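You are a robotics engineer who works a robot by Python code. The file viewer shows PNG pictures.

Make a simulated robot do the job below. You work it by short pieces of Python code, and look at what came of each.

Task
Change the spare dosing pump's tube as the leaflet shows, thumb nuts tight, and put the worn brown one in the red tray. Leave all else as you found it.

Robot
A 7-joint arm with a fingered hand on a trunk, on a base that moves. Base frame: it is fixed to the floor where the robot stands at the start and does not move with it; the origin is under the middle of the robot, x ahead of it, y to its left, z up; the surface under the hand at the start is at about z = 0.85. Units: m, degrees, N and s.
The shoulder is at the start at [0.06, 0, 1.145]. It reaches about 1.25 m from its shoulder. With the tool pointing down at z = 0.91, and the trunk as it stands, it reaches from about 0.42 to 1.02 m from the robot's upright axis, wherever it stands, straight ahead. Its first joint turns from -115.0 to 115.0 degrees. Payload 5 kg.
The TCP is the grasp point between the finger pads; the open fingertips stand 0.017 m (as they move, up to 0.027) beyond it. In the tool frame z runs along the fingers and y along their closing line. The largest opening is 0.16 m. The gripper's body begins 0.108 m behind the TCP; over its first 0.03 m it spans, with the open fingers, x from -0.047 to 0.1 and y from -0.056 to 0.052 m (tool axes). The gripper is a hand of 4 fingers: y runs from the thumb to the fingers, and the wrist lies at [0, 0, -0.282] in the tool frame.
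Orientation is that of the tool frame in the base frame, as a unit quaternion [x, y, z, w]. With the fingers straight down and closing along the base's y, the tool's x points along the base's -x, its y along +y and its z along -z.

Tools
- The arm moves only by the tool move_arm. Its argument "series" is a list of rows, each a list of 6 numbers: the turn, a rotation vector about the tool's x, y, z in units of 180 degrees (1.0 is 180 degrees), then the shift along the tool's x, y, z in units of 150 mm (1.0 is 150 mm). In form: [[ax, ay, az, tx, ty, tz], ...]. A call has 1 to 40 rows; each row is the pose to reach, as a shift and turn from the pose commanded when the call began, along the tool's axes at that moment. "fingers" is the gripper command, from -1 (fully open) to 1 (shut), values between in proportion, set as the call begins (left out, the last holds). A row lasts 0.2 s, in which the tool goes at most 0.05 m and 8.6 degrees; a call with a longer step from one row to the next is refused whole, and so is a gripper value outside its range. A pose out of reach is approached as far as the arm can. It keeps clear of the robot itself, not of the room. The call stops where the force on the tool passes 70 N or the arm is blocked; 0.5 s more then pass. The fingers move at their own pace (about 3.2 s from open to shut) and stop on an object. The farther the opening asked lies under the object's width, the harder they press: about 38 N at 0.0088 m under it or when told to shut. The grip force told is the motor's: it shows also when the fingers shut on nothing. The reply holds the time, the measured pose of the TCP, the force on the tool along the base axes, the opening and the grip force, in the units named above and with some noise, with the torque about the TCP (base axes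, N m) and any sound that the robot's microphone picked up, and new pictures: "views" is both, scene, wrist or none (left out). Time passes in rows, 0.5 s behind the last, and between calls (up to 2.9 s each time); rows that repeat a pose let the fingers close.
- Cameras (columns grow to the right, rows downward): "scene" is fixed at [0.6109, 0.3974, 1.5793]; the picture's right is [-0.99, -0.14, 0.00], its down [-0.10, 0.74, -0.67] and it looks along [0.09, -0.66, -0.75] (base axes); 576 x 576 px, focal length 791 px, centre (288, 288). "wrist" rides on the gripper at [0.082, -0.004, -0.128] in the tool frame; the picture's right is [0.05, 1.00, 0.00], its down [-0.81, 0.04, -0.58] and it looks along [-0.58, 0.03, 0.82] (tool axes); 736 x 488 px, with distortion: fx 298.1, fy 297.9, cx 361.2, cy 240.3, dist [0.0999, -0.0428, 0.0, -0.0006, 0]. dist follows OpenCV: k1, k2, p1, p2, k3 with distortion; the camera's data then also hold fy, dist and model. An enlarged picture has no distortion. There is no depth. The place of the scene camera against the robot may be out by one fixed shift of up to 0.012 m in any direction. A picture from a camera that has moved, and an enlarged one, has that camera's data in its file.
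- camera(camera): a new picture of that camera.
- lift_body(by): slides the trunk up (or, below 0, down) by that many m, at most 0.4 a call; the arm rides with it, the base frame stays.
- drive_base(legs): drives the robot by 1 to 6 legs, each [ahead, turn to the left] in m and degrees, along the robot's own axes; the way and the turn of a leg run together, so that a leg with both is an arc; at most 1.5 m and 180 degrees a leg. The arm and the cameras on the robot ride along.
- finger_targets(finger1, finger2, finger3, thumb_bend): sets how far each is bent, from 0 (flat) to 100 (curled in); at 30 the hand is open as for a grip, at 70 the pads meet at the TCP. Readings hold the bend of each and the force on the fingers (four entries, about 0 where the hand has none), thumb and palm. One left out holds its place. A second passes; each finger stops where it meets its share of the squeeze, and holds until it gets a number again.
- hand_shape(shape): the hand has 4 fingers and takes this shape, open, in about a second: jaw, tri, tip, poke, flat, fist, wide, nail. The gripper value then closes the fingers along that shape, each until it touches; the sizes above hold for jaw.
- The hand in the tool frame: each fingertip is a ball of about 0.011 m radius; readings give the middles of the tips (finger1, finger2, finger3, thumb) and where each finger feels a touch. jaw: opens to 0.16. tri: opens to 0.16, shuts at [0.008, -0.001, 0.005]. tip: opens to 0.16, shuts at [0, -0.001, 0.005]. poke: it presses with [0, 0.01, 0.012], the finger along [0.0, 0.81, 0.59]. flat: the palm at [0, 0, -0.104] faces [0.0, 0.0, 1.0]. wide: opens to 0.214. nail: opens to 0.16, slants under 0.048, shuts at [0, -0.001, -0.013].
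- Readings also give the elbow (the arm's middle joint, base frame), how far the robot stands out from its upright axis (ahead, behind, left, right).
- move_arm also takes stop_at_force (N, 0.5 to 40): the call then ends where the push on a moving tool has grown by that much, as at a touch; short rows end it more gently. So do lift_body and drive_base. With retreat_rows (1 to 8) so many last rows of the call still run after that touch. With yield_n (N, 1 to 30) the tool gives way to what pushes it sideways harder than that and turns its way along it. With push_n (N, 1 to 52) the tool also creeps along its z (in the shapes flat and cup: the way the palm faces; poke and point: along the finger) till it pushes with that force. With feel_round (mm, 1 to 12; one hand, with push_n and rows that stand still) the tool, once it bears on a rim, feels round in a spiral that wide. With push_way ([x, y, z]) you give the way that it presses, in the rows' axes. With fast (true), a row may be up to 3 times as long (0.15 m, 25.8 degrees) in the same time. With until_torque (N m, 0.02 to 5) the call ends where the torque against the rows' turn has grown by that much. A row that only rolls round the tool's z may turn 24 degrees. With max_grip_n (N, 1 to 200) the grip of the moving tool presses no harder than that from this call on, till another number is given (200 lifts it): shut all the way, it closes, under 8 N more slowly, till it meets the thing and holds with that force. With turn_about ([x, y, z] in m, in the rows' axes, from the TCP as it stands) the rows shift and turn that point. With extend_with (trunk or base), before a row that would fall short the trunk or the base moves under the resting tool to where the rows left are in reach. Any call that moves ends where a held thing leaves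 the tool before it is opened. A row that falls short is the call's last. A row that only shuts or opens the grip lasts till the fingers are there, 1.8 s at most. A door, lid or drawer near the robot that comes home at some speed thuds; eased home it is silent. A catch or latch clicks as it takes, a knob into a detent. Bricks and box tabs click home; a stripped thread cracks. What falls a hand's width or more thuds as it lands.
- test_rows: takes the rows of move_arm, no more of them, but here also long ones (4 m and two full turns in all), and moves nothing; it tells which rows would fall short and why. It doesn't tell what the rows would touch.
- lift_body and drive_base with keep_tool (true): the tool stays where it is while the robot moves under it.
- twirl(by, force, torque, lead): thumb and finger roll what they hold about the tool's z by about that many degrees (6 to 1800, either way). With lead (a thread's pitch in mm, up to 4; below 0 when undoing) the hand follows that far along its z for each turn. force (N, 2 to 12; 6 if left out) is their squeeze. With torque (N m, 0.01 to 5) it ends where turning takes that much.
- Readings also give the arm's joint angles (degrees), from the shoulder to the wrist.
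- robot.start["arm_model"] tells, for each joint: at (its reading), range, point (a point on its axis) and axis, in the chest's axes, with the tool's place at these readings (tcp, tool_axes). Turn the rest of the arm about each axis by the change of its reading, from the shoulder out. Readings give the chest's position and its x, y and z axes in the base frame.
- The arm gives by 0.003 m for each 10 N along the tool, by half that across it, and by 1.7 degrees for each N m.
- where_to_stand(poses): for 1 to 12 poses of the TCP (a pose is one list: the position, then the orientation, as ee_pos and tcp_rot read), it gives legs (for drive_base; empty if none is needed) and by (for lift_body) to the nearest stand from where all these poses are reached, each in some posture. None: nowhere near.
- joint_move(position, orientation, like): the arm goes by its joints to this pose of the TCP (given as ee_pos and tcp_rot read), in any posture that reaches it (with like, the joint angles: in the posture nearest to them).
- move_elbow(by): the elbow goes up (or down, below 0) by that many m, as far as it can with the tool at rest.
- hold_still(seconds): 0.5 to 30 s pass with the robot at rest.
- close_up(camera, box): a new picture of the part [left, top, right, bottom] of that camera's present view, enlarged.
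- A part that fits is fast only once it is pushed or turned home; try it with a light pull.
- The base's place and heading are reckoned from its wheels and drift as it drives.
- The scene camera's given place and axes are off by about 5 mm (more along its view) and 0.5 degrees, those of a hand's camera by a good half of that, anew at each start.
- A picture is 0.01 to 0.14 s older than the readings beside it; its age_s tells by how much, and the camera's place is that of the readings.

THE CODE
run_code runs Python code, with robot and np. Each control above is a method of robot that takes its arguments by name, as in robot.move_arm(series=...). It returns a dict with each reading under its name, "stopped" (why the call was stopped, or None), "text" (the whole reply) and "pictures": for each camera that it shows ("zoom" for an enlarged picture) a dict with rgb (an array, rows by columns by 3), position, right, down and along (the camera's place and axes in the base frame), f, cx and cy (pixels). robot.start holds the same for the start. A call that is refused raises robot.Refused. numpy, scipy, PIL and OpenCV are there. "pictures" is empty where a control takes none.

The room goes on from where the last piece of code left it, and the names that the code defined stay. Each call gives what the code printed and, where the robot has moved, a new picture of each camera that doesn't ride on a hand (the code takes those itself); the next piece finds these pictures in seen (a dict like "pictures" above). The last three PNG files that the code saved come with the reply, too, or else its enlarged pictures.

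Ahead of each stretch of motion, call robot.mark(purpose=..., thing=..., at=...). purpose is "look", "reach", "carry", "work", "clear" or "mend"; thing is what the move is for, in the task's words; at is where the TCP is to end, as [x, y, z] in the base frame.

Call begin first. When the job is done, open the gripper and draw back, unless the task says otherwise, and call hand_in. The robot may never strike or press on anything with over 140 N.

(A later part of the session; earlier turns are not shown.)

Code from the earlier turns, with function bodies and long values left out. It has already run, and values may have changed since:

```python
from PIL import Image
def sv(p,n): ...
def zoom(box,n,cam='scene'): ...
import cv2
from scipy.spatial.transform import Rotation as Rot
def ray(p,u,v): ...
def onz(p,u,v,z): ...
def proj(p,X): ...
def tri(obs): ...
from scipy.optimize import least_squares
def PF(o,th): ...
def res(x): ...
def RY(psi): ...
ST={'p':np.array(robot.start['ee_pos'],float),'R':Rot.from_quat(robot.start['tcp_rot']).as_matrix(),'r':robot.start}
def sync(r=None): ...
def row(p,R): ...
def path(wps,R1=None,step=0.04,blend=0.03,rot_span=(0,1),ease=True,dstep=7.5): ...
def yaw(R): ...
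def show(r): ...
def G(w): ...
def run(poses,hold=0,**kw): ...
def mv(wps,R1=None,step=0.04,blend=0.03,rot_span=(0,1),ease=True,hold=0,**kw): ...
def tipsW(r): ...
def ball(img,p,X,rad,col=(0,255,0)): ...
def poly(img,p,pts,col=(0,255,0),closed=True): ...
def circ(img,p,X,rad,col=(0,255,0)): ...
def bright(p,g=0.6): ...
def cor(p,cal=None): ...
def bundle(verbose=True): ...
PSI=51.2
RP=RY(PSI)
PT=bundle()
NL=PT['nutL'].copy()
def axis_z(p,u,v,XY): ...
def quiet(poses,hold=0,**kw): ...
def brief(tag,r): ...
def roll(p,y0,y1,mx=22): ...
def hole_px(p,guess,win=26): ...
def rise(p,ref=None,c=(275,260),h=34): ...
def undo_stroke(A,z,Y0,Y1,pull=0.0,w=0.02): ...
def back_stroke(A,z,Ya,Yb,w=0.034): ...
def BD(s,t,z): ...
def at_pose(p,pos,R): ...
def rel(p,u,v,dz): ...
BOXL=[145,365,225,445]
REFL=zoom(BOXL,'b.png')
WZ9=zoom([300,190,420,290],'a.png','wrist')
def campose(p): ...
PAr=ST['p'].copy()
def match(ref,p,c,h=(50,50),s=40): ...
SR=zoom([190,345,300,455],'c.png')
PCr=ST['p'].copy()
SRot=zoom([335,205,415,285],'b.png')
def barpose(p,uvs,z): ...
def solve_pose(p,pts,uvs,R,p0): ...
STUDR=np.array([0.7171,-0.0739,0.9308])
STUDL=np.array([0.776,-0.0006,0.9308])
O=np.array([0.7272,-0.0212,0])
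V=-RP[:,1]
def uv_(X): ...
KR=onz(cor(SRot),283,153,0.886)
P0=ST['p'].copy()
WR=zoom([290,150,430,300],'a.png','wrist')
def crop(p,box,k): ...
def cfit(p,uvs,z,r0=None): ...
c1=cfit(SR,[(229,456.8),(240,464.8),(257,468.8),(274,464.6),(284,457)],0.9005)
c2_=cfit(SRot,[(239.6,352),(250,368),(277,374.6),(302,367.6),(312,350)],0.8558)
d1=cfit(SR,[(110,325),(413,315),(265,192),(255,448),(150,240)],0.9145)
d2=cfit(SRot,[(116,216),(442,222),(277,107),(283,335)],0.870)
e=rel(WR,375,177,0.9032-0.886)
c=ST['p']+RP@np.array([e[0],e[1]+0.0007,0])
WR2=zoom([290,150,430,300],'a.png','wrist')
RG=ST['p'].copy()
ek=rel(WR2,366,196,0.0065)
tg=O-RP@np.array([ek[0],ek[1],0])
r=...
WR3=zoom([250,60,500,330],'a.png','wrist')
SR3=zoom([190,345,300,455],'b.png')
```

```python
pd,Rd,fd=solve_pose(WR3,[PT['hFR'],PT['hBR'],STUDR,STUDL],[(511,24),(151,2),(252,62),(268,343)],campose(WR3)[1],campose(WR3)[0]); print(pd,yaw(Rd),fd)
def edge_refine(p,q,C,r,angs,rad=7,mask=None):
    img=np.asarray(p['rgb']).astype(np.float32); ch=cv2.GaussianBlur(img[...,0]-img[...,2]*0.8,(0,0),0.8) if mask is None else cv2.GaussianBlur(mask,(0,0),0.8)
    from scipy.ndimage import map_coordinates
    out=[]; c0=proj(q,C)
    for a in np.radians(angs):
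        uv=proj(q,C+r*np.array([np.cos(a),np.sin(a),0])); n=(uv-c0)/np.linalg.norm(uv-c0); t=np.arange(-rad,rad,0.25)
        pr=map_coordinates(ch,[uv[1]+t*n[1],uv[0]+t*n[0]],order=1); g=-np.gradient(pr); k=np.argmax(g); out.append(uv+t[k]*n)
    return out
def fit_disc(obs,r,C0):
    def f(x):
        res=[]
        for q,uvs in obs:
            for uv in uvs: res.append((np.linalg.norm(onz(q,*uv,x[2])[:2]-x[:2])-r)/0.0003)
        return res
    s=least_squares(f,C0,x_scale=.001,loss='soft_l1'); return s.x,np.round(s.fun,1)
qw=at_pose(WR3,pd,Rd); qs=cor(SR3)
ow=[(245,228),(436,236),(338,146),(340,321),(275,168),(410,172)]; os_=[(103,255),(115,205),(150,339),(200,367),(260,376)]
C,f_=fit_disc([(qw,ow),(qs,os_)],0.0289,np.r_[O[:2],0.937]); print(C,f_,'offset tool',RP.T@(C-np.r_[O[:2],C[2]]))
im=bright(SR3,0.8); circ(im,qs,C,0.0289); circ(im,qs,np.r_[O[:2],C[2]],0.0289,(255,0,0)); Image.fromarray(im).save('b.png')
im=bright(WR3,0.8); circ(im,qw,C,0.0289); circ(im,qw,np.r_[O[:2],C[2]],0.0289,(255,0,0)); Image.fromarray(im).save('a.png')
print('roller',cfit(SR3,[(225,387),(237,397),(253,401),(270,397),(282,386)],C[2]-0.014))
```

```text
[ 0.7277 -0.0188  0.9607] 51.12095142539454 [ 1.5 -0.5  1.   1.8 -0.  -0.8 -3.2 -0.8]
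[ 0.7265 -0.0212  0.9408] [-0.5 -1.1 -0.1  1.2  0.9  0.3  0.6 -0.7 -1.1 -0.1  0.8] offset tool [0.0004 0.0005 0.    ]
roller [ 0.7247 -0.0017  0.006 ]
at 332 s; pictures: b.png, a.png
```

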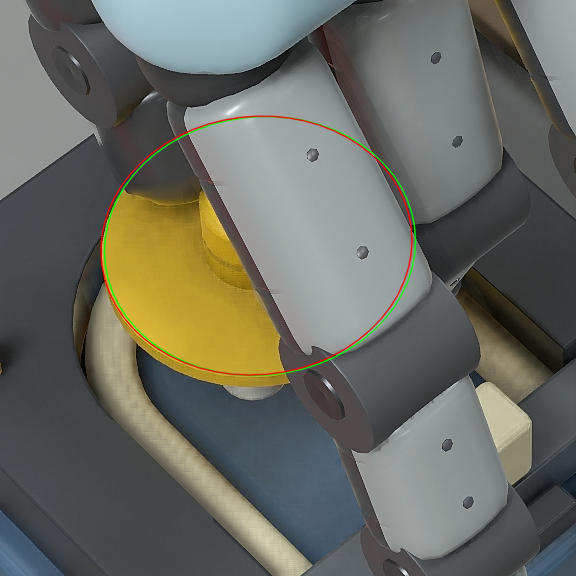

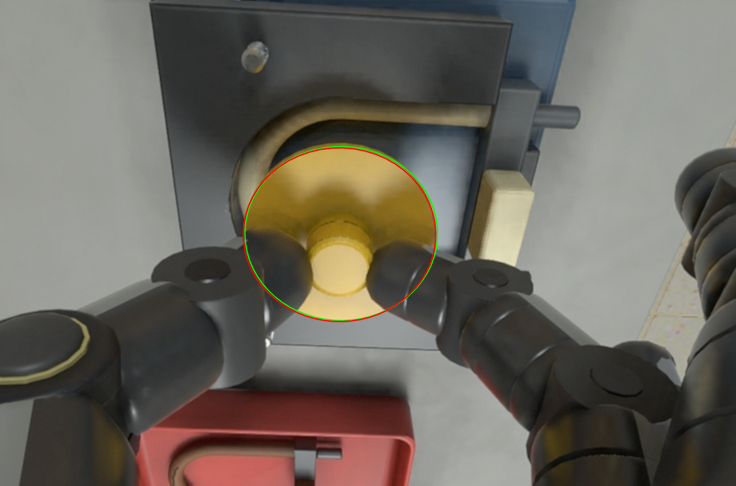

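```python
ST['p']=pd.copy()
c=pd+np.array([0.0005,0,0])
r=run([(np.array([c[0],c[1],zz]),RP) for zz in (0.957,0.953,0.949,0.945,0.941,0.938,0.936,0.934,0.932,0.930)],stop_at_force=4.0)
WR4=zoom([250,60,500,330],'a.png','wrist'); print(campose(WR4)[0])
SR4=zoom([190,345,300,455],'b.png')
a=np.asarray(SR['rgb']).astype(np.uint8); b=np.asarray(SR4['rgb']).astype(np.uint8)
Image.fromarray((a//2+b//2)).save('c.png')
```

```text
t 334.4 pos [0.7286, -0.0186, 0.9374] yaw 51.29 zax [-0.0008  0.0063 -1.    ] F [-0.7, -0.4, 3.1] M [-0.04, -0.02, 0.0] w 0.0158 g 10.6 stop stopped in row 10: the force on the tool changed by as much as was asked; the commanded pose now lies on the row's line, as far along as the tool got
   tips [[0.0298, 0.0966, 0.0043], [0.0003, 0.0167, 0.006], [-0.0301, 0.0943, 0.0039], [-0.0001, -0.0202, 0.0036]] ff [0.0, 9.0, 0.1, 0.1, 9.0, 0.0] j [26.6, 40.1, 33.8, 102.0, -28.9, 46.8, -120.0]
   >> touch: [-, [0.002, 0.0099, 0.0056], -, [0.0012, -0.0097, 0.0054]]
   >> joints allow a turn about the tool's z of: [360.0, -80.0]
   >> stopped in row 10: the force on the tool changed by as much as was asked; the commanded pose now lies on the row's line, as far along as the tool got
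[ 0.7279 -0.019   0.9365]
at 334 s; pictures: scene, a.png, b.png, c.png
```

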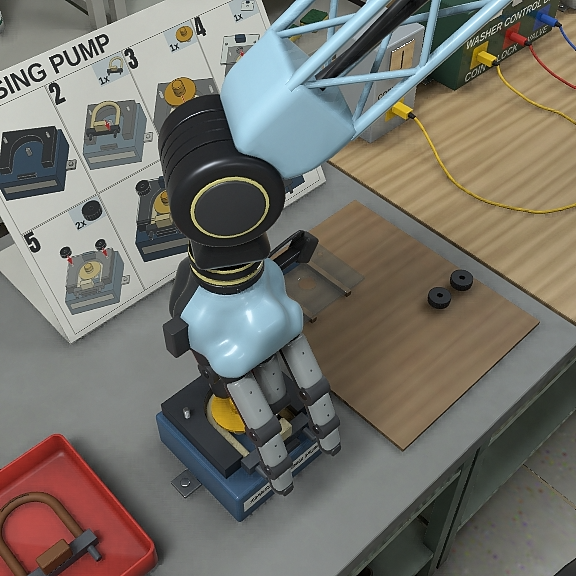

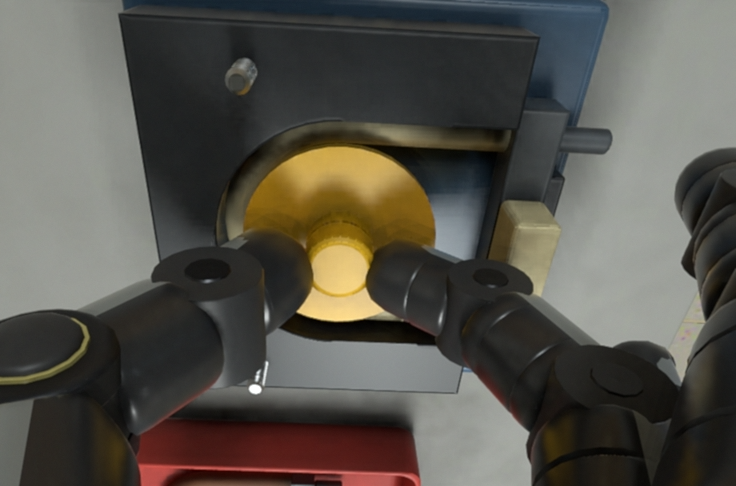

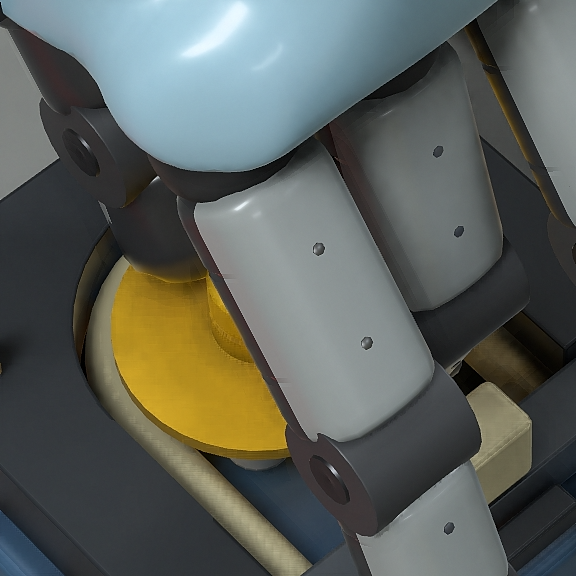

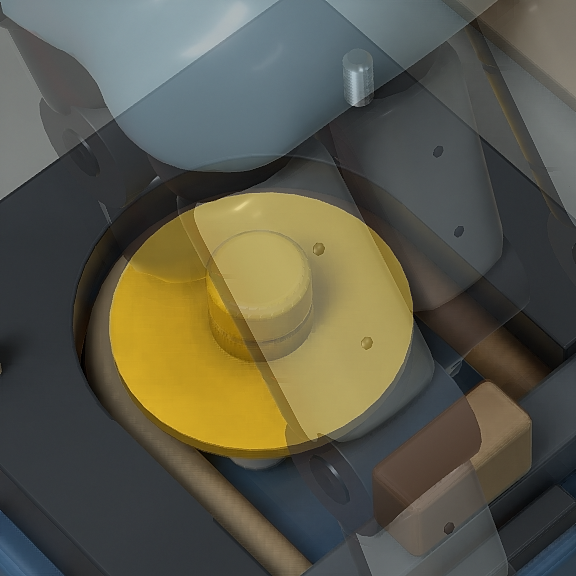

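```python
P0=ST['p'].copy()
robot.mark(purpose='clear',thing='rotor',at=[P0[0],P0[1],0.97])
r=quiet([(P0+[0,0,0.0005],ST['R'])],fingers=G(0.029)); brief('open',r)
robot.mark(purpose='reach',thing='cover',at=[PCr[0],PCr[1],0.889])
r=mv([[P0[0],P0[1],0.985],[PCr[0],PCr[1]+0.03,0.965],[PCr[0],PCr[1],0.902]],RP,step=0.045,blend=0.04,hold=1)
WH3=zoom([290,170,430,290],'a.png','wrist'); print(campose(WH3)[0]); WH3w=zoom([250,60,500,330],'c.png','wrist')
SR5=zoom([190,345,300,455],'b.png')
```

```text
open t 335.9 [0.7281, -0.0187, 0.9377] yaw 51.3 tilt 0.4 F [-0.2, -0.6, 0.1] M [-0.05, 0.0, 0.0] w 0.029 ff 0.0 0.0 j7 -120.0 []
t 338.5 pos [0.7093, -0.2615, 0.9009] yaw 51.29 zax [ 0.0018  0.0009 -1.    ] F [0.7, 0.1, 0.4] M [0.0, -0.01, 0.0] w 0.029 g 0.0 stop None
   tips [[0.03, 0.1256, -0.0145], [0.0, 0.025, 0.0061], [-0.0306, 0.1252, -0.0156], [-0.0001, -0.0277, 0.0042]] ff [0.0, 0.0, 0.1, 0.0, 0.0, 0.0] j [44.1, 45.1, 31.5, 97.1, -30.5, 46.6, -140.0]
   >> joints allow a turn about the tool's z of: [360.0, -50.0]
[ 0.7101 -0.2605  0.9007]
at 338 s; pictures: scene, a.png, c.png, b.png
```

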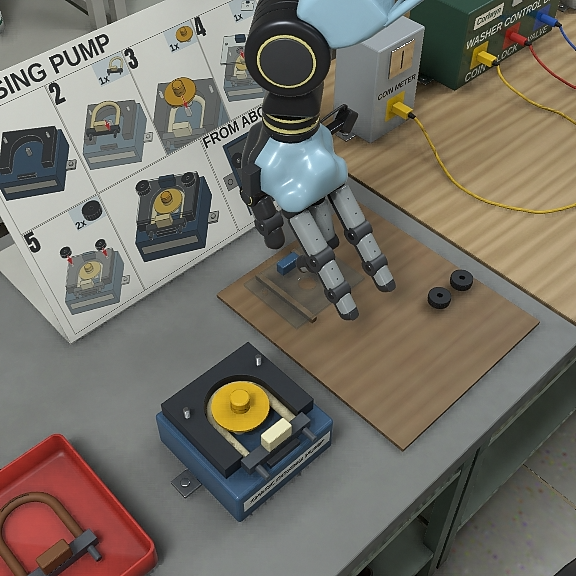

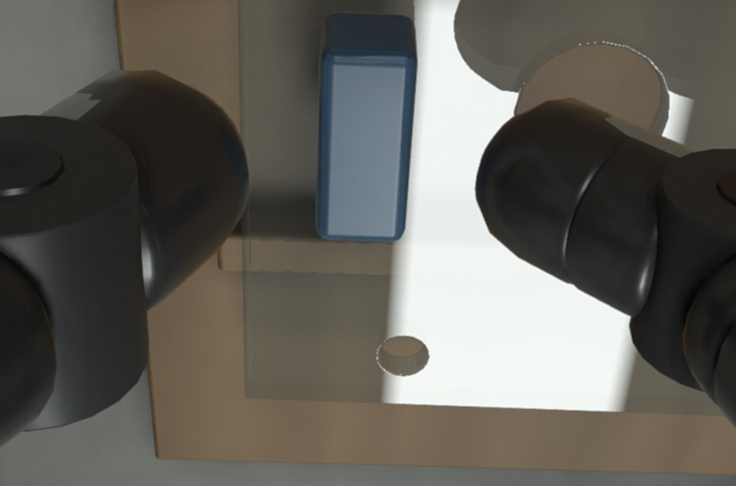

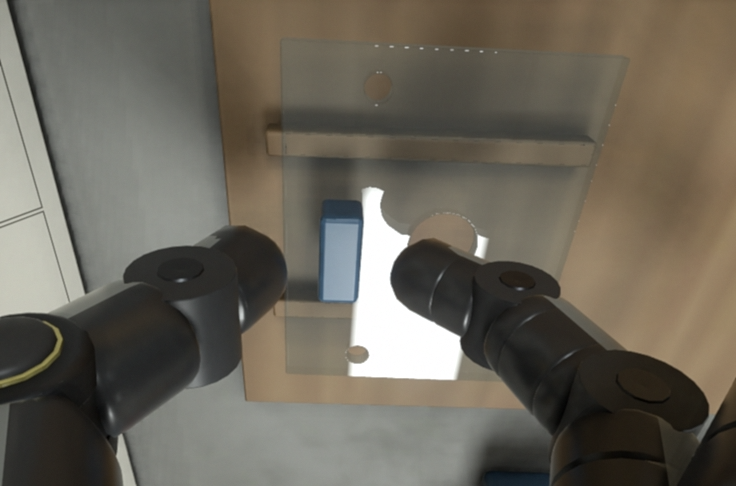

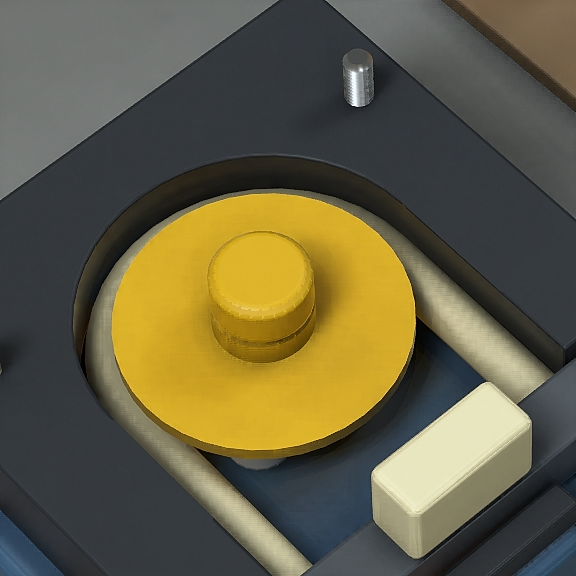

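```python
cs=np.array([rel(WH3,*uv,0.018) for uv in [(320,58),(417,60),(316,239),(405,240)]]); e=cs.mean(0); print(cs,e)
ST['p']=np.array([0.7097,-0.2610,0.9008])
c=ST['p']+RP@np.array([e[0],e[1]+0.0007,0]); c[2]=0.8888
r=quiet([(np.array([c[0],c[1],zz]),RP) for zz in (0.896,0.892,0.8888)],fingers=G(0.022)); brief('down',r); print(r.get('touch'))
r=run([(ST['p'].copy(),RP)],hold=2,fingers=1.0,max_grip_n=16)
assert r['grip_force']>12
HC=(STUDR+STUDL)/2+V*0.0083
robot.mark(purpose='carry',thing='cover',at=[HC[0],HC[1],0.9435])
r=mv([[c[0],c[1],0.975],[HC[0]-0.005,HC[1]-0.03,0.985],[HC[0],HC[1],0.98],[HC[0],HC[1],0.9615]],RP,step=0.035,blend=0.04,hold=1)
WC3=zoom([250,60,500,330],'a.png','wrist'); print(campose(WC3)[0],HC)
WC3r=zoom([340,85,420,145],'b.png','wrist'); WC3l=zoom([330,250,410,310],'c.png','wrist')
Image.fromarray(bright(WC3r,0.55)).save('b.png')
```

```text
[[ 0.0104 -0.0071  0.018 ]
 [ 0.0107  0.0056  0.018 ]
 [-0.0179 -0.007   0.018 ]
 [-0.0175  0.0058  0.018 ]] [-0.0036 -0.0007  0.018 ]
down t 339.5 [0.7128, -0.2558, 0.8881] yaw 51.3 tilt 0.1 F [0.5, 0.2, -0.2] M [0.02, 0.01, -0.03] w 0.0215 ff 0.0 0.1 j7 -139.3 []
None
t 341.4 pos [0.7129, -0.2559, 0.8881] yaw 51.29 zax [ 0.0018  0.0009 -1.    ] F [0.2, -0.1, -0.6] M [0.0, -0.01, -0.04] w 0.0075 g 16.3 stop None
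   tips [[0.0292, 0.1049, 0.0], [0.0001, 0.0151, 0.0064], [-0.0295, 0.1022, 0.001], [-0.0001, -0.0165, 0.0039]] ff [0.0, 15.1, 0.0, 0.0, 15.3, 0.0] j [43.2, 46.1, 30.9, 96.8, -31.0, 45.8, -139.3]
   >> mean force: [-0.07, -0.16, 0.26]
   >> touch: [-, [0.0002, 0.0072, 0.006], -, [-0.0005, -0.005, 0.0042]]
   >> joints allow a turn about the tool's z of: [360.0, -50.0]
t 344.3 pos [0.754, -0.0402, 0.9595] yaw 51.29 zax [ 0.0027 -0.0009 -1.    ] F [-0.4, 0.2, -0.1] M [-0.04, 0.01, 0.01] w 0.0075 g 15.9 stop None
   tips [[0.0297, 0.0949, 0.0042], [0.0001, 0.0151, 0.0064], [-0.03, 0.0948, 0.0052], [-0.0001, -0.0165, 0.0039]] ff [0.0, 14.9, 0.1, 0.1, 15.8, 0.0] j [27.2, 40.7, 34.0, 96.9, -28.0, 51.0, -123.1]
   >> touch: [-, [0.0004, 0.0078, 0.0057], -, [0.001, -0.0071, 0.0048]]
   >> joints allow a turn about the tool's z of: [360.0, -70.0]
[ 0.7549 -0.041   0.9605] [ 0.753  -0.0425  0.9308]
at 344 s; pictures: scene, a.png, c.png, b.png
```

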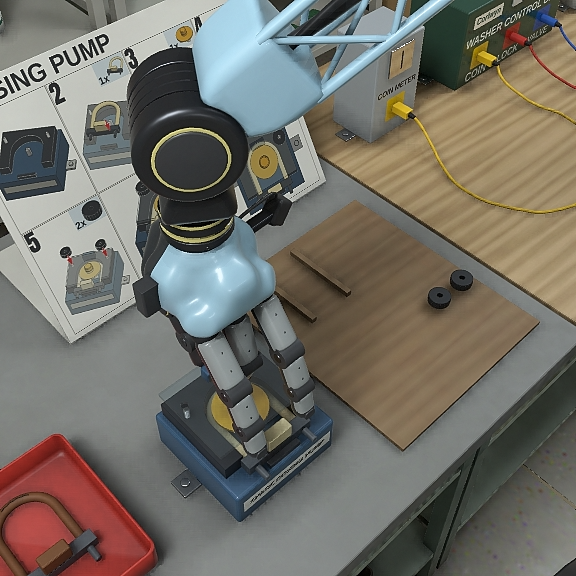

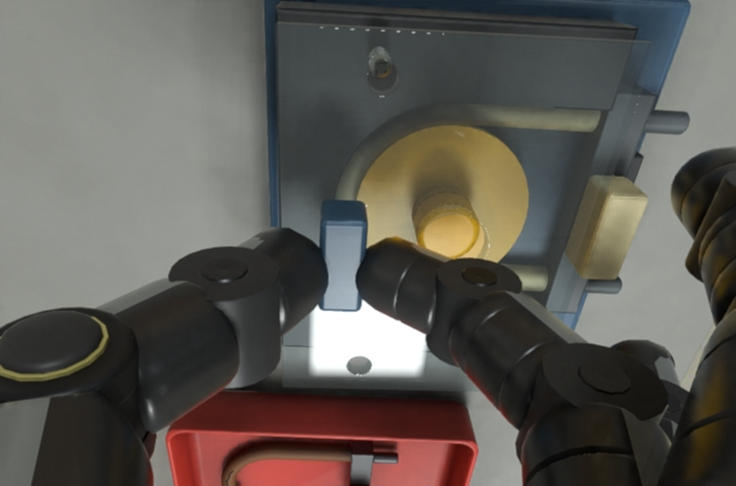

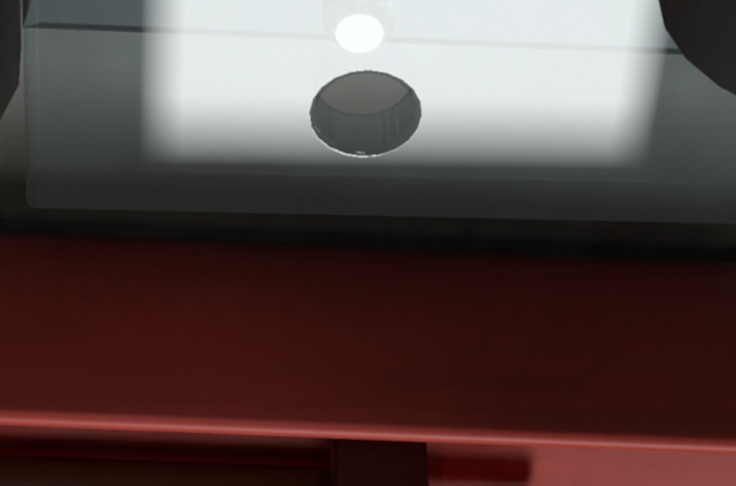

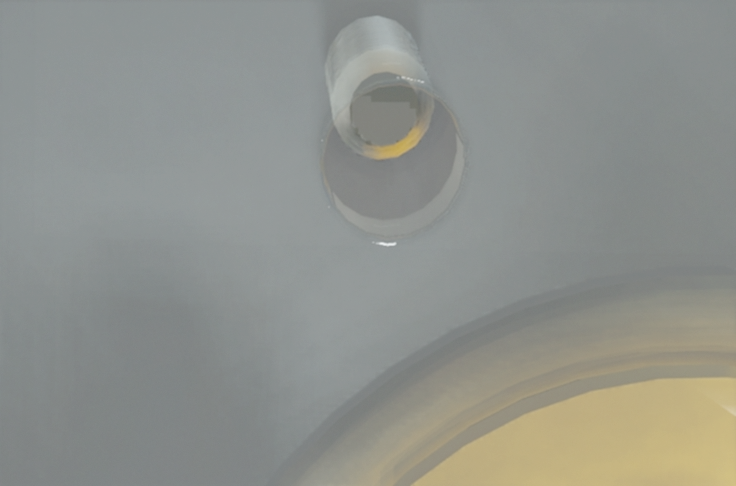

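```python
for dzc,dzs in ((0.0195,0.029),(0.0205,0.029),(0.0195,0.030)):
    hR=rel(WC3r,393,161,dzc); hL=rel(WC3l,365,113,dzc); sR=rel(WC3r,385,116,dzs); sL=rel(WC3l,359,34,dzs)
    print(hR,hL,sR,sL,'d',np.linalg.norm(hR-hL).round(4),np.linalg.norm(sR-sL).round(4),'off R',(sR-hR)[:2],'L',(sL-hL)[:2])
SC3=zoom([155,365,225,435],'a.png'); Image.fromarray(bright(SC3,0.55)).save('a.png')
```

```text
[0.0492 0.0079 0.0195] [-0.045   0.0079  0.0195] [0.0498 0.0079 0.029 ] [-0.0445  0.0076  0.029 ] d 0.0942 0.0942 off R [0.0006 0.0001] L [ 0.0005 -0.0003]
[0.049  0.008  0.0205] [-0.0458  0.008   0.0205] [0.0498 0.0079 0.029 ] [-0.0445  0.0076  0.029 ] d 0.0949 0.0942 off R [ 0.0007 -0.    ] L [ 0.0014 -0.0004]
[0.0492 0.0079 0.0195] [-0.045   0.0079  0.0195] [0.0496 0.008  0.03  ] [-0.0452  0.0077  0.03  ] d 0.0942 0.0948 off R [0.0004 0.0001] L [-0.0002 -0.0002]
at 344 s; pictures: a.png
```

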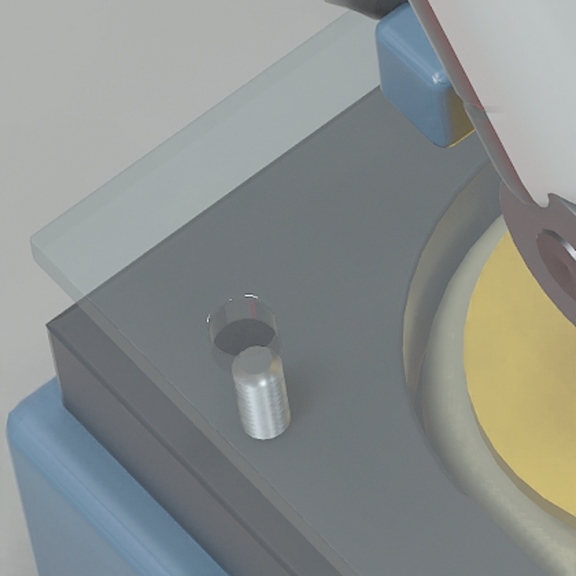

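```python
ST['p']=np.array([0.7545,-0.0406,0.960])
c=ST['p']+RP@np.array([0.0005,0.0,0])
r=run([(np.array([c[0],c[1],zz]),RP) for zz in (0.958,0.955,0.952,0.949,0.946,0.944,0.942,0.940,0.938)],stop_at_force=3.5)
WC4=zoom([250,60,500,330],'a.png','wrist'); print(campose(WC4)[0])
SC4=zoom([155,365,225,435],'b.png'); Image.fromarray(bright(SC4,0.55)).save('b.png')
WC4r=zoom([340,85,420,145],'c.png','wrist'); Image.fromarray(bright(WC4r,0.55)).save('c.png')
```

```text
t 346.8 pos [0.7545, -0.0407, 0.9421] yaw 51.29 zax [ 0.0018  0.0009 -1.    ] F [0.4, -0.4, 1.1] M [0.02, 0.01, -0.01] w 0.0075 g 16.0 stop stopped in row 9: the force on the tool changed by as much as was asked; the commanded pose now lies on the row's line, as far along as the tool got
   tips [[0.0297, 0.0949, 0.0042], [0.0001, 0.0151, 0.0064], [-0.03, 0.0948, 0.0052], [-0.0001, -0.0165, 0.0039]] ff [0.0, 15.5, 0.0, 0.1, 15.5, 0.0] j [26.9, 41.9, 33.3, 97.3, -28.7, 49.6, -122.7]
   >> touch: [-, [-0.0001, 0.0066, 0.0063], -, [0.0005, -0.0058, 0.0044]]
   >> joints allow a turn about the tool's z of: [360.0, -70.0]
   >> stopped in row 9: the force on the tool changed by as much as was asked; the commanded pose now lies on the row's line, as far along as the tool got
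[ 0.7553 -0.0427  0.9429]
at 347 s; pictures: scene, a.png, b.png, c.png
```

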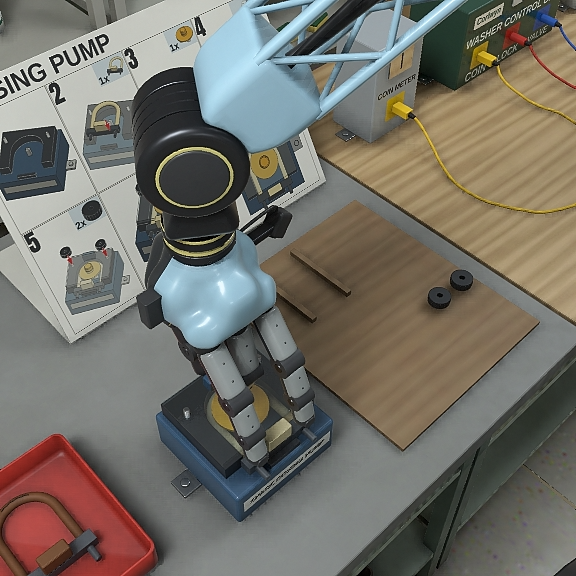

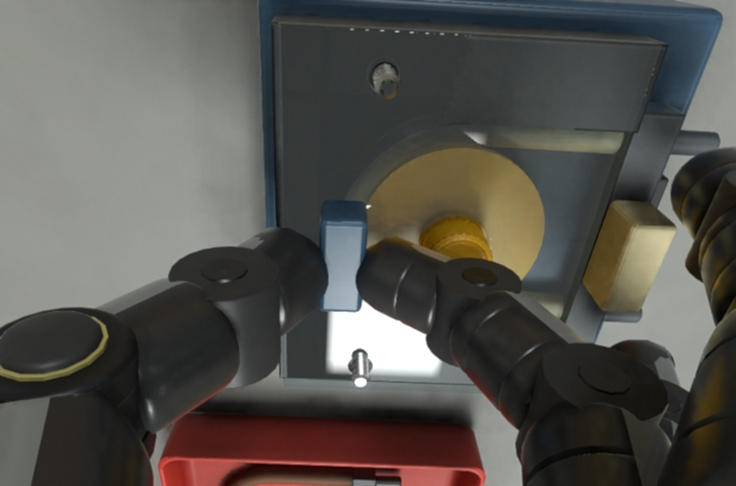

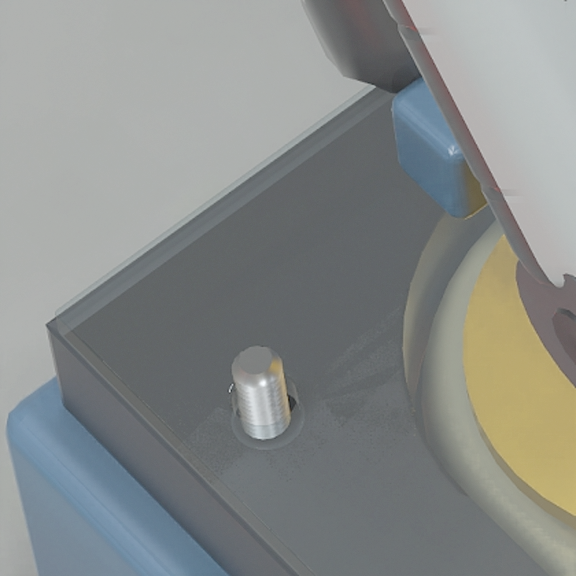

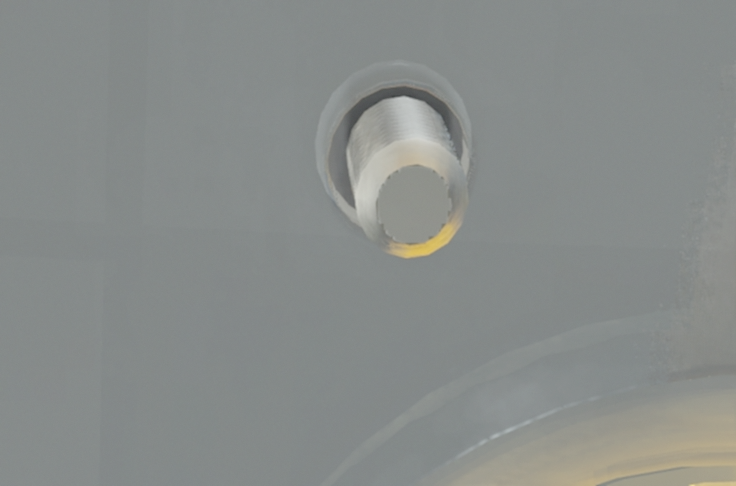

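```python
P0=ST['p'].copy()
robot.mark(purpose='clear',thing='cover',at=[P0[0],P0[1],0.97])
r=quiet([(P0,ST['R']),(P0+[0,0,0.004],ST['R']),(P0+[0,0,0.012],ST['R'])],fingers=G(0.016)); brief('open',r)
SNb=zoom([410,255,490,335],'c.png')
NA=onz(cor(SNb),212,280,0.870); print(NA,PAr)
robot.mark(purpose='reach',thing='left thumb nut',at=[PAr[0],PAr[1],0.876])
r=mv([[P0[0],P0[1],0.985],[PAr[0]+0.02,PAr[1]+0.02,0.96],[PAr[0],PAr[1],0.89]],RP,step=0.045,blend=0.04,hold=1,fingers=G(0.039))
WA3=zoom([300,170,420,270],'a.png','wrist'); print(campose(WA3)[0])
SC5=zoom([150,330,340,520],'b.png')
```

```text
open t 348.5 [0.7544, -0.0411, 0.9541] yaw 51.3 tilt 0.1 F [-0.3, 0.9, -0.1] M [0.03, 0.0, 0.01] w 0.0151 ff 0.0 0.0 j7 -123.0 []
[ 0.5261 -0.2401  0.87  ] [ 0.5255 -0.2376  0.8795]
t 351.3 pos [0.5241, -0.238, 0.8916] yaw 51.29 zax [ 0.0036  0.0017 -1.    ] F [0.5, -0.5, 0.5] M [0.01, -0.01, 0.03] w 0.0379 g 0.0 stop None
   tips [[0.0305, 0.1251, -0.0152], [0.0, 0.03, 0.0059], [-0.0303, 0.1251, -0.015], [0.0004, -0.0323, 0.0037]] ff [0.0, 0.1, 0.0, 0.1, 0.0, 0.0] j [52.7, 31.9, 30.3, 124.8, -31.3, 30.6, -140.1]
   >> joints allow a turn about the tool's z of: [360.0, -60.0]
[ 0.5256 -0.2384  0.8905]
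at 351 s; pictures: scene, c.png, a.png, b.png
```

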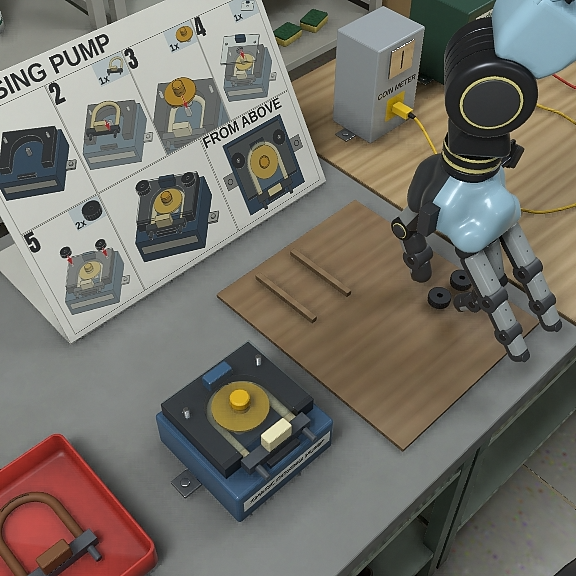

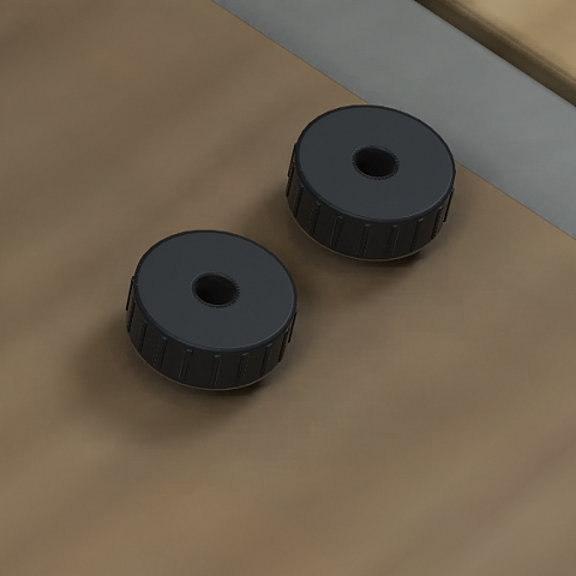

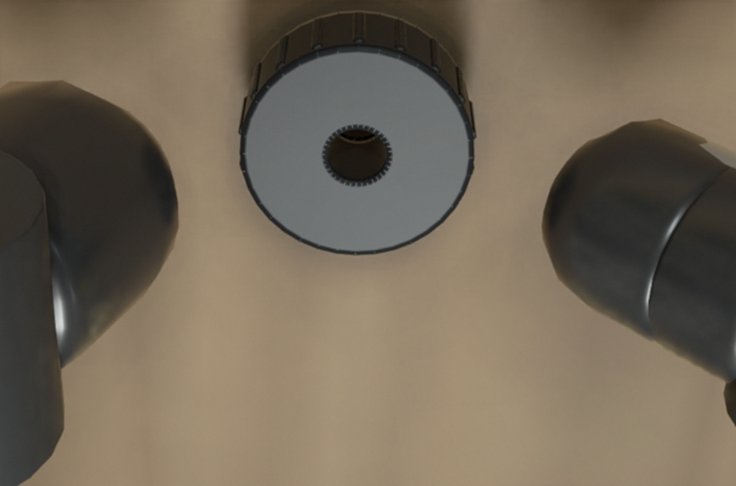

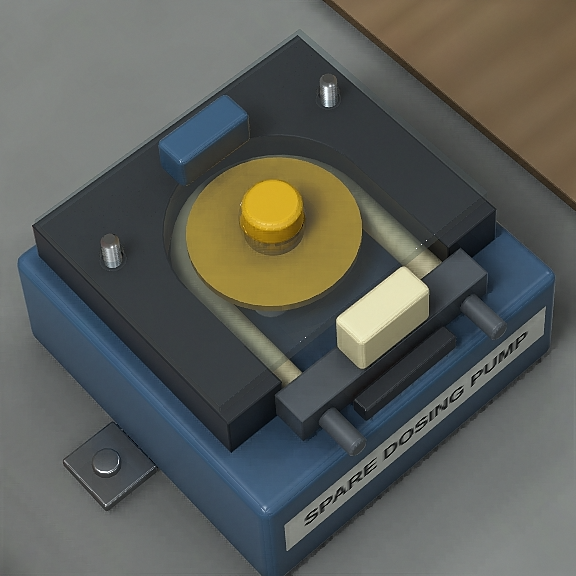

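```python
meas=(np.array(ST['r']['ee_pos'])+campose(WA3)[0])/2
e=rel(WA3,357,154,meas[2]-0.871); Nw=meas+RP@e; print(e,Nw)
ST['p']=(ST['p']+meas)/2
c=Nw+RP@np.array([0,0.0007,0]); c[2]=0.8758
r=quiet([(np.array([c[0],c[1],zz]),RP) for zz in (0.885,0.880,0.8758)],fingers=G(0.037)); brief('down',r); print(r.get('touch'))
r=run([(ST['p'].copy(),RP)],hold=1,fingers=G(0.015),max_grip_n=8)
assert r['grip_force']>6
WA4=zoom([300,190,420,290],'a.png','wrist')
YS=PSI+44
robot.mark(purpose='carry',thing='left thumb nut',at=[STUDL[0],STUDL[1],0.947])
r=mv([[c[0],c[1],0.96],[0.70,-0.08,0.99],[STUDL[0],STUDL[1],0.985],[STUDL[0],STUDL[1],0.957]],RY(YS),step=0.04,blend=0.04,rot_span=(0.15,.8),hold=1)
WA5=zoom([300,190,420,290],'a.png','wrist'); print(campose(WA5)[0]); WA5w=robot.camera(camera='wrist')['pictures']['wrist']
WA5z=zoom([230,40,530,340],'c.png','wrist')
SA5=zoom(BOXL,'b.png')
```

```text
[-0.0008 -0.0016  0.02  ] [ 0.5266 -0.2386  0.871 ]
down t 352.1 [0.5268, -0.2386, 0.8772] yaw 51.4 tilt 0.1 F [-0.1, -0.4, -0.3] M [-0.02, 0.02, -0.02] w 0.0361 ff 0.0 0.0 j7 -138.9 []
None
t 353.6 pos [0.5265, -0.2386, 0.8775] yaw 51.29 zax [ 0.0018  0.0009 -1.    ] F [-0.5, -0.1, -0.1] M [-0.03, 0.0, 0.0] w 0.0217 g 8.3 stop None
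   tips [[0.0296, 0.1081, -0.0032], [0.0003, 0.0219, 0.0058], [-0.0298, 0.1106, -0.0034], [0.0, -0.0225, 0.0039]] ff [0.0, 7.6, 0.0, 0.0, 7.5, 0.0] j [51.5, 33.3, 28.9, 124.8, -32.6, 29.3, -138.9]
   >> mean force: [0.03, 0.07, 0.15]
   >> touch: [-, [0.0006, 0.0136, 0.0067], -, [-0.0005, -0.0131, 0.0052]]
   >> joints allow a turn about the tool's z of: [360.0, -60.0]
t 357.2 pos [0.7767, -0.0009, 0.9572] yaw 94.78 zax [ 0.0016 -0.0042 -1.    ] F [-0.2, 0.4, -0.1] M [0.01, -0.01, 0.01] w 0.0217 g 8.2 stop None
   tips [[0.0304, 0.0947, 0.005], [0.0003, 0.0219, 0.0058], [-0.0305, 0.0997, 0.0031], [0.0, -0.0225, 0.0039]] ff [0.1, 7.4, 0.0, 0.1, 7.2, 0.0] j [28.8, 46.0, 43.0, 93.1, -36.6, 55.8, -158.0]
   >> touch: [-, [0.0003, 0.0129, 0.0065], -, [0.0001, -0.0134, 0.0052]]
   >> joints allow a turn about the tool's z of: [360.0, -30.0]
[ 0.7778 -0.0019  0.9583]
at 357 s; pictures: scene, a.png, c.png, b.png
```

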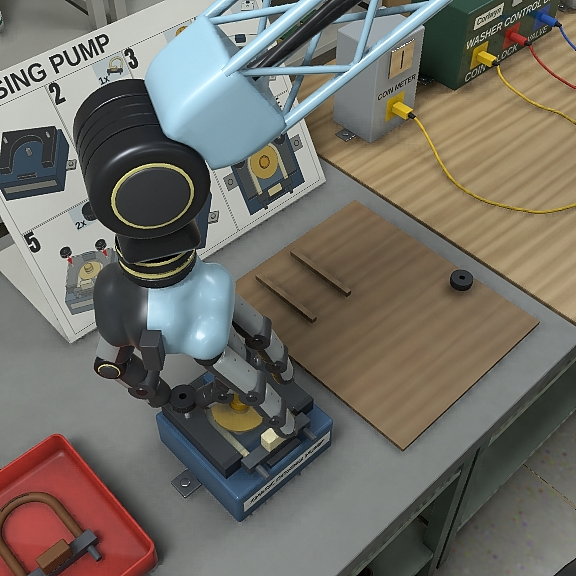

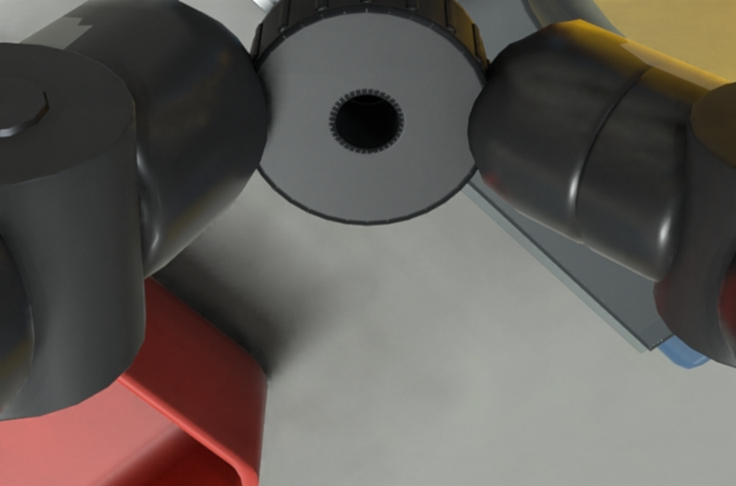

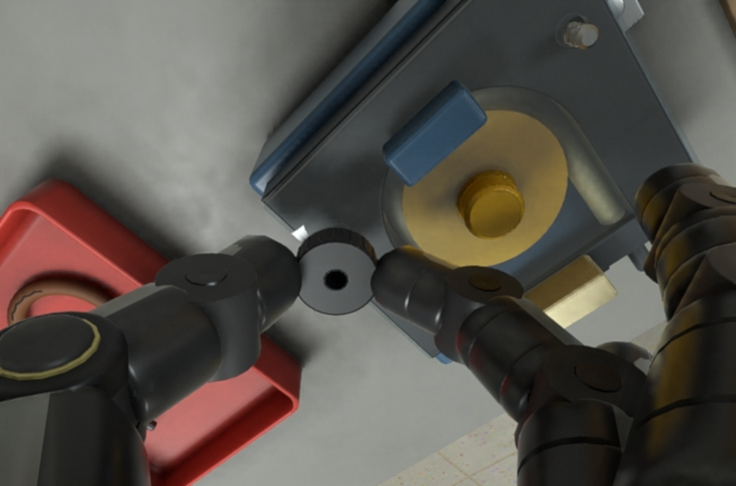

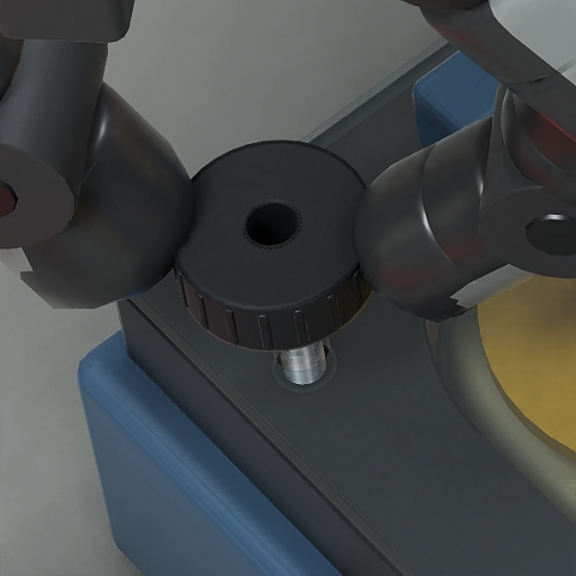

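```python
pe,Re,fe=solve_pose(WA5z,[PT['hBL'],STUDR,np.r_[O[:2],0.931]],[(262,200),(586,35),(497,213)],campose(WA5z)[1],campose(WA5z)[0]); print(pe,yaw(Re),fe)
pe2,Re2,fe2=solve_pose(WA5,[PT['hFL']],[(650,350)],campose(WA5)[1],pe)
print('hFL now',onz(at_pose(WA5,pe,Re),650,350,PT['hFL'][2]),PT['hFL'])
X,er=tri([(at_pose(WA5,pe,Re),366,121),(cor(SA5),273,224)]); print('nut top',X,er,'scene at z',onz(cor(SA5),273,224,pe[2]-0.005),'wrist',onz(at_pose(WA5,pe,Re),366,121,pe[2]-0.005))
print('ref axis',axis_z(cor(REFL),292,285,NL),NL,'ref wrist rel',rel(WZ9,365,121,0.0045),'now rel',rel(WA5,366,121,0.005))
```

```text
[ 0.7771 -0.0013  0.9577] 94.70795643200792 [ 0.4  0.1  2.4  0.9 -3.3 -1.1]
hFL now [0.7279 0.0527 0.918 ] [0.7276 0.0522 0.918 ]
nut top [ 0.7773 -0.0006  0.9521] [0.0002, 0.0002] scene at z [ 0.7769 -0.0002  0.9527] wrist [ 0.7776 -0.0009  0.9527]
ref axis [ 0.7759 -0.0006  0.9379] [ 0.7759 -0.0006  0.9376] ref wrist rel [-0.0001 -0.0007  0.0045] now rel [-0.0004 -0.0005  0.005 ]
at 357 s; pictures: none, as the robot has not moved
```

```python
ST['p']=pe.copy()
c=pe+np.array([-0.0011,0.0,0])
r=run([(np.array([c[0],c[1],zz]),RY(YS)) for zz in (0.956,0.954,0.952,0.950,0.948,0.946,0.944,0.942)],stop_at_force=2.5)
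SA6=zoom(BOXL,'b.png'); print('rise px',rise(SA6,REFL,(292,285))); WA6=zoom([300,190,420,290],'a.png','wrist'); print(campose(WA6)[0])
```

```text
t 359.1 pos [0.7759, 0.0001, 0.947] yaw 94.94 zax [ 0.0001 -0.0028 -1.    ] F [0.8, 1.3, -0.4] M [-0.01, 0.01, 0.01] w 0.0218 g 8.1 stop stopped in row 7: the force on the tool changed by as much as was asked; the commanded pose now lies on the row's line, as far along as the tool got
   tips [[0.0304, 0.0947, 0.005], [0.0003, 0.0219, 0.0058], [-0.0305, 0.0997, 0.0031], [0.0, -0.0225, 0.0039]] ff [0.0, 7.7, 0.0, 0.0, 7.8, 0.0] j [28.6, 46.5, 42.6, 93.6, -37.1, 54.9, -157.6]
   >> touch: [-, [0.0004, 0.0129, 0.0059], -, [0.0002, -0.013, 0.0051]]
   >> joints allow a turn about the tool's z of: [360.0, -30.0]
   >> stopped in row 7: the force on the tool changed by as much as was asked; the commanded pose now lies on the row's line, as far along as the tool got
rise px (-2.67, -15.68, 0.98)
[ 0.776  -0.0007  0.948 ]
at 359 s; pictures: scene, b.png, a.png
```

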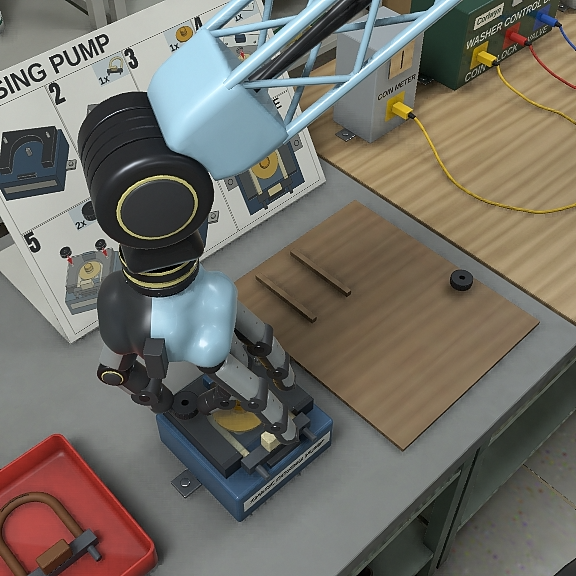

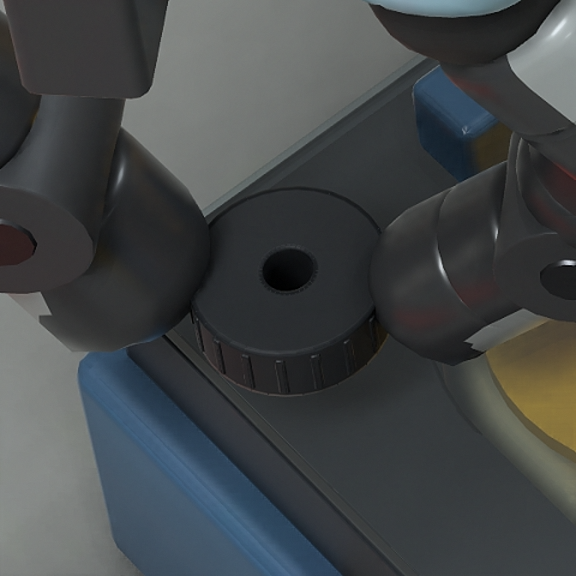

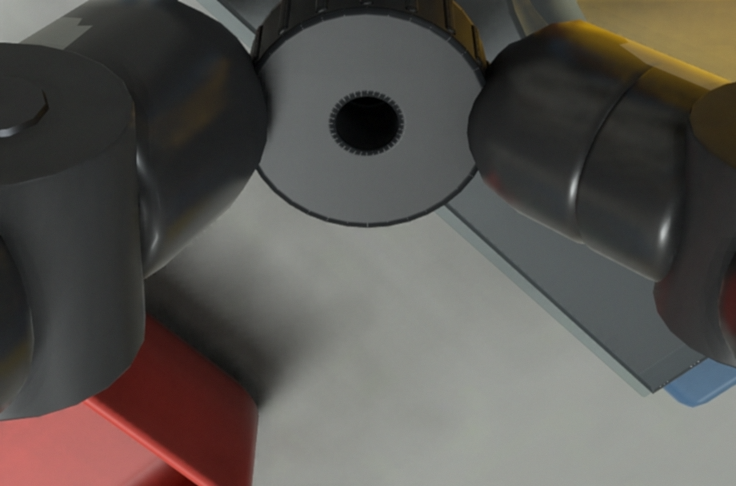

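```python
AL=np.array([0.7759,-0.0004]); ST['p']=np.array([AL[0],AL[1],0.9475]); ST['R']=RY(YS)
robot.mark(purpose='work',thing='left thumb nut',at=[AL[0],AL[1],0.9435])
YE=PSI-38
def do_stroke(A,z,Ya,Yb,grip=8,tq=0.15,first=False,mx=22):
    p=np.array([A[0],A[1],z])
    keep=(ST['p'].copy(),ST['R'].copy())
    r=quiet([(p,RY(Ya))]+roll(p,Ya,Yb,mx),fingers=G(0.02) if grip<=8 else 1.0,max_grip_n=grip,until_torque=tq)
    if r['stopped']:
        ST['p']=p.copy(); ST['R']=RY(yaw(Rot.from_quat(r['tcp_rot']).as_matrix()))
    brief('turn',r); return r
z=0.9463
r=do_stroke(AL,z,YS,YE); print(r['text'])
r=back_stroke(AL,z,yaw(ST['R']),YS)
p=zoom(BOXL,'b.png'); d=rise(p,REFL,(292,285)); print('rise px',d)
```

```text
turn t 360.5 [0.7755, 0.0001, 0.9466] yaw 13.1 tilt 0.4 F [-0.1, 0.2, 1.0] M [-0.01, 0.0, 0.03] w 0.0223 ff 8.0 7.6 j7 -87.5 []
time_s: 360.5
ee_pos: [0.7755, 0.0001, 0.9466]
tcp_rot: [-0.114, 0.993, -0.003, 0.001]
contact_force: [-0.1, 0.2, 1.0]
moment: [-0.01, 0.0, 0.03]
width: 0.0223
grip_force: 8.2
shape: tip
bend: [26.0, 65.0, 22.0, 65.0]
finger forces: [0.1, 8.0, 0.0, 0.0, 7.6, 0.0]
fingertips: [[0.0304, 0.0947, 0.005], [0.0001, 0.0205, 0.0062], [-0.0305, 0.0997, 0.0031], [0.0, -0.0225, 0.0039]]
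touch: [-, [0.0005, 0.0135, 0.0063], -, [0.0, -0.0128, 0.0054]]
joint angles: [16.4, 40.9, 23.6, 93.9, -20.6, 49.4, -87.5]
elbow: [0.4089, -0.0844, 1.4961]
joints allow a turn about the tool's z of: [320.0, -110.0]
trunk travel left (down, up): [-0.501, 0.489]
robot x, y, heading: [0.0042, -0.0008, -0.2]
stands out: [0.837, 0.31, 0.35, 0.35]
chest position: [0.0001, 0.0007, 1.1454]
chest axes: [[1.0, 0.0, 0.0], [0.0, 1.0, 0.0001], [0.0, -0.0001, 1.0]]
back t 362.8 [0.775, 0.0015, 0.9468] yaw 95.2 tilt 0.3 F [-0.6, 0.9, 0.6] M [-0.03, 0.0, 0.0] w 0.0335 ff 0.1 0.1 j7 -157.7 []
rise px (-2.5, -14.74, 0.98)
at 363 s; pictures: scene, b.png
```

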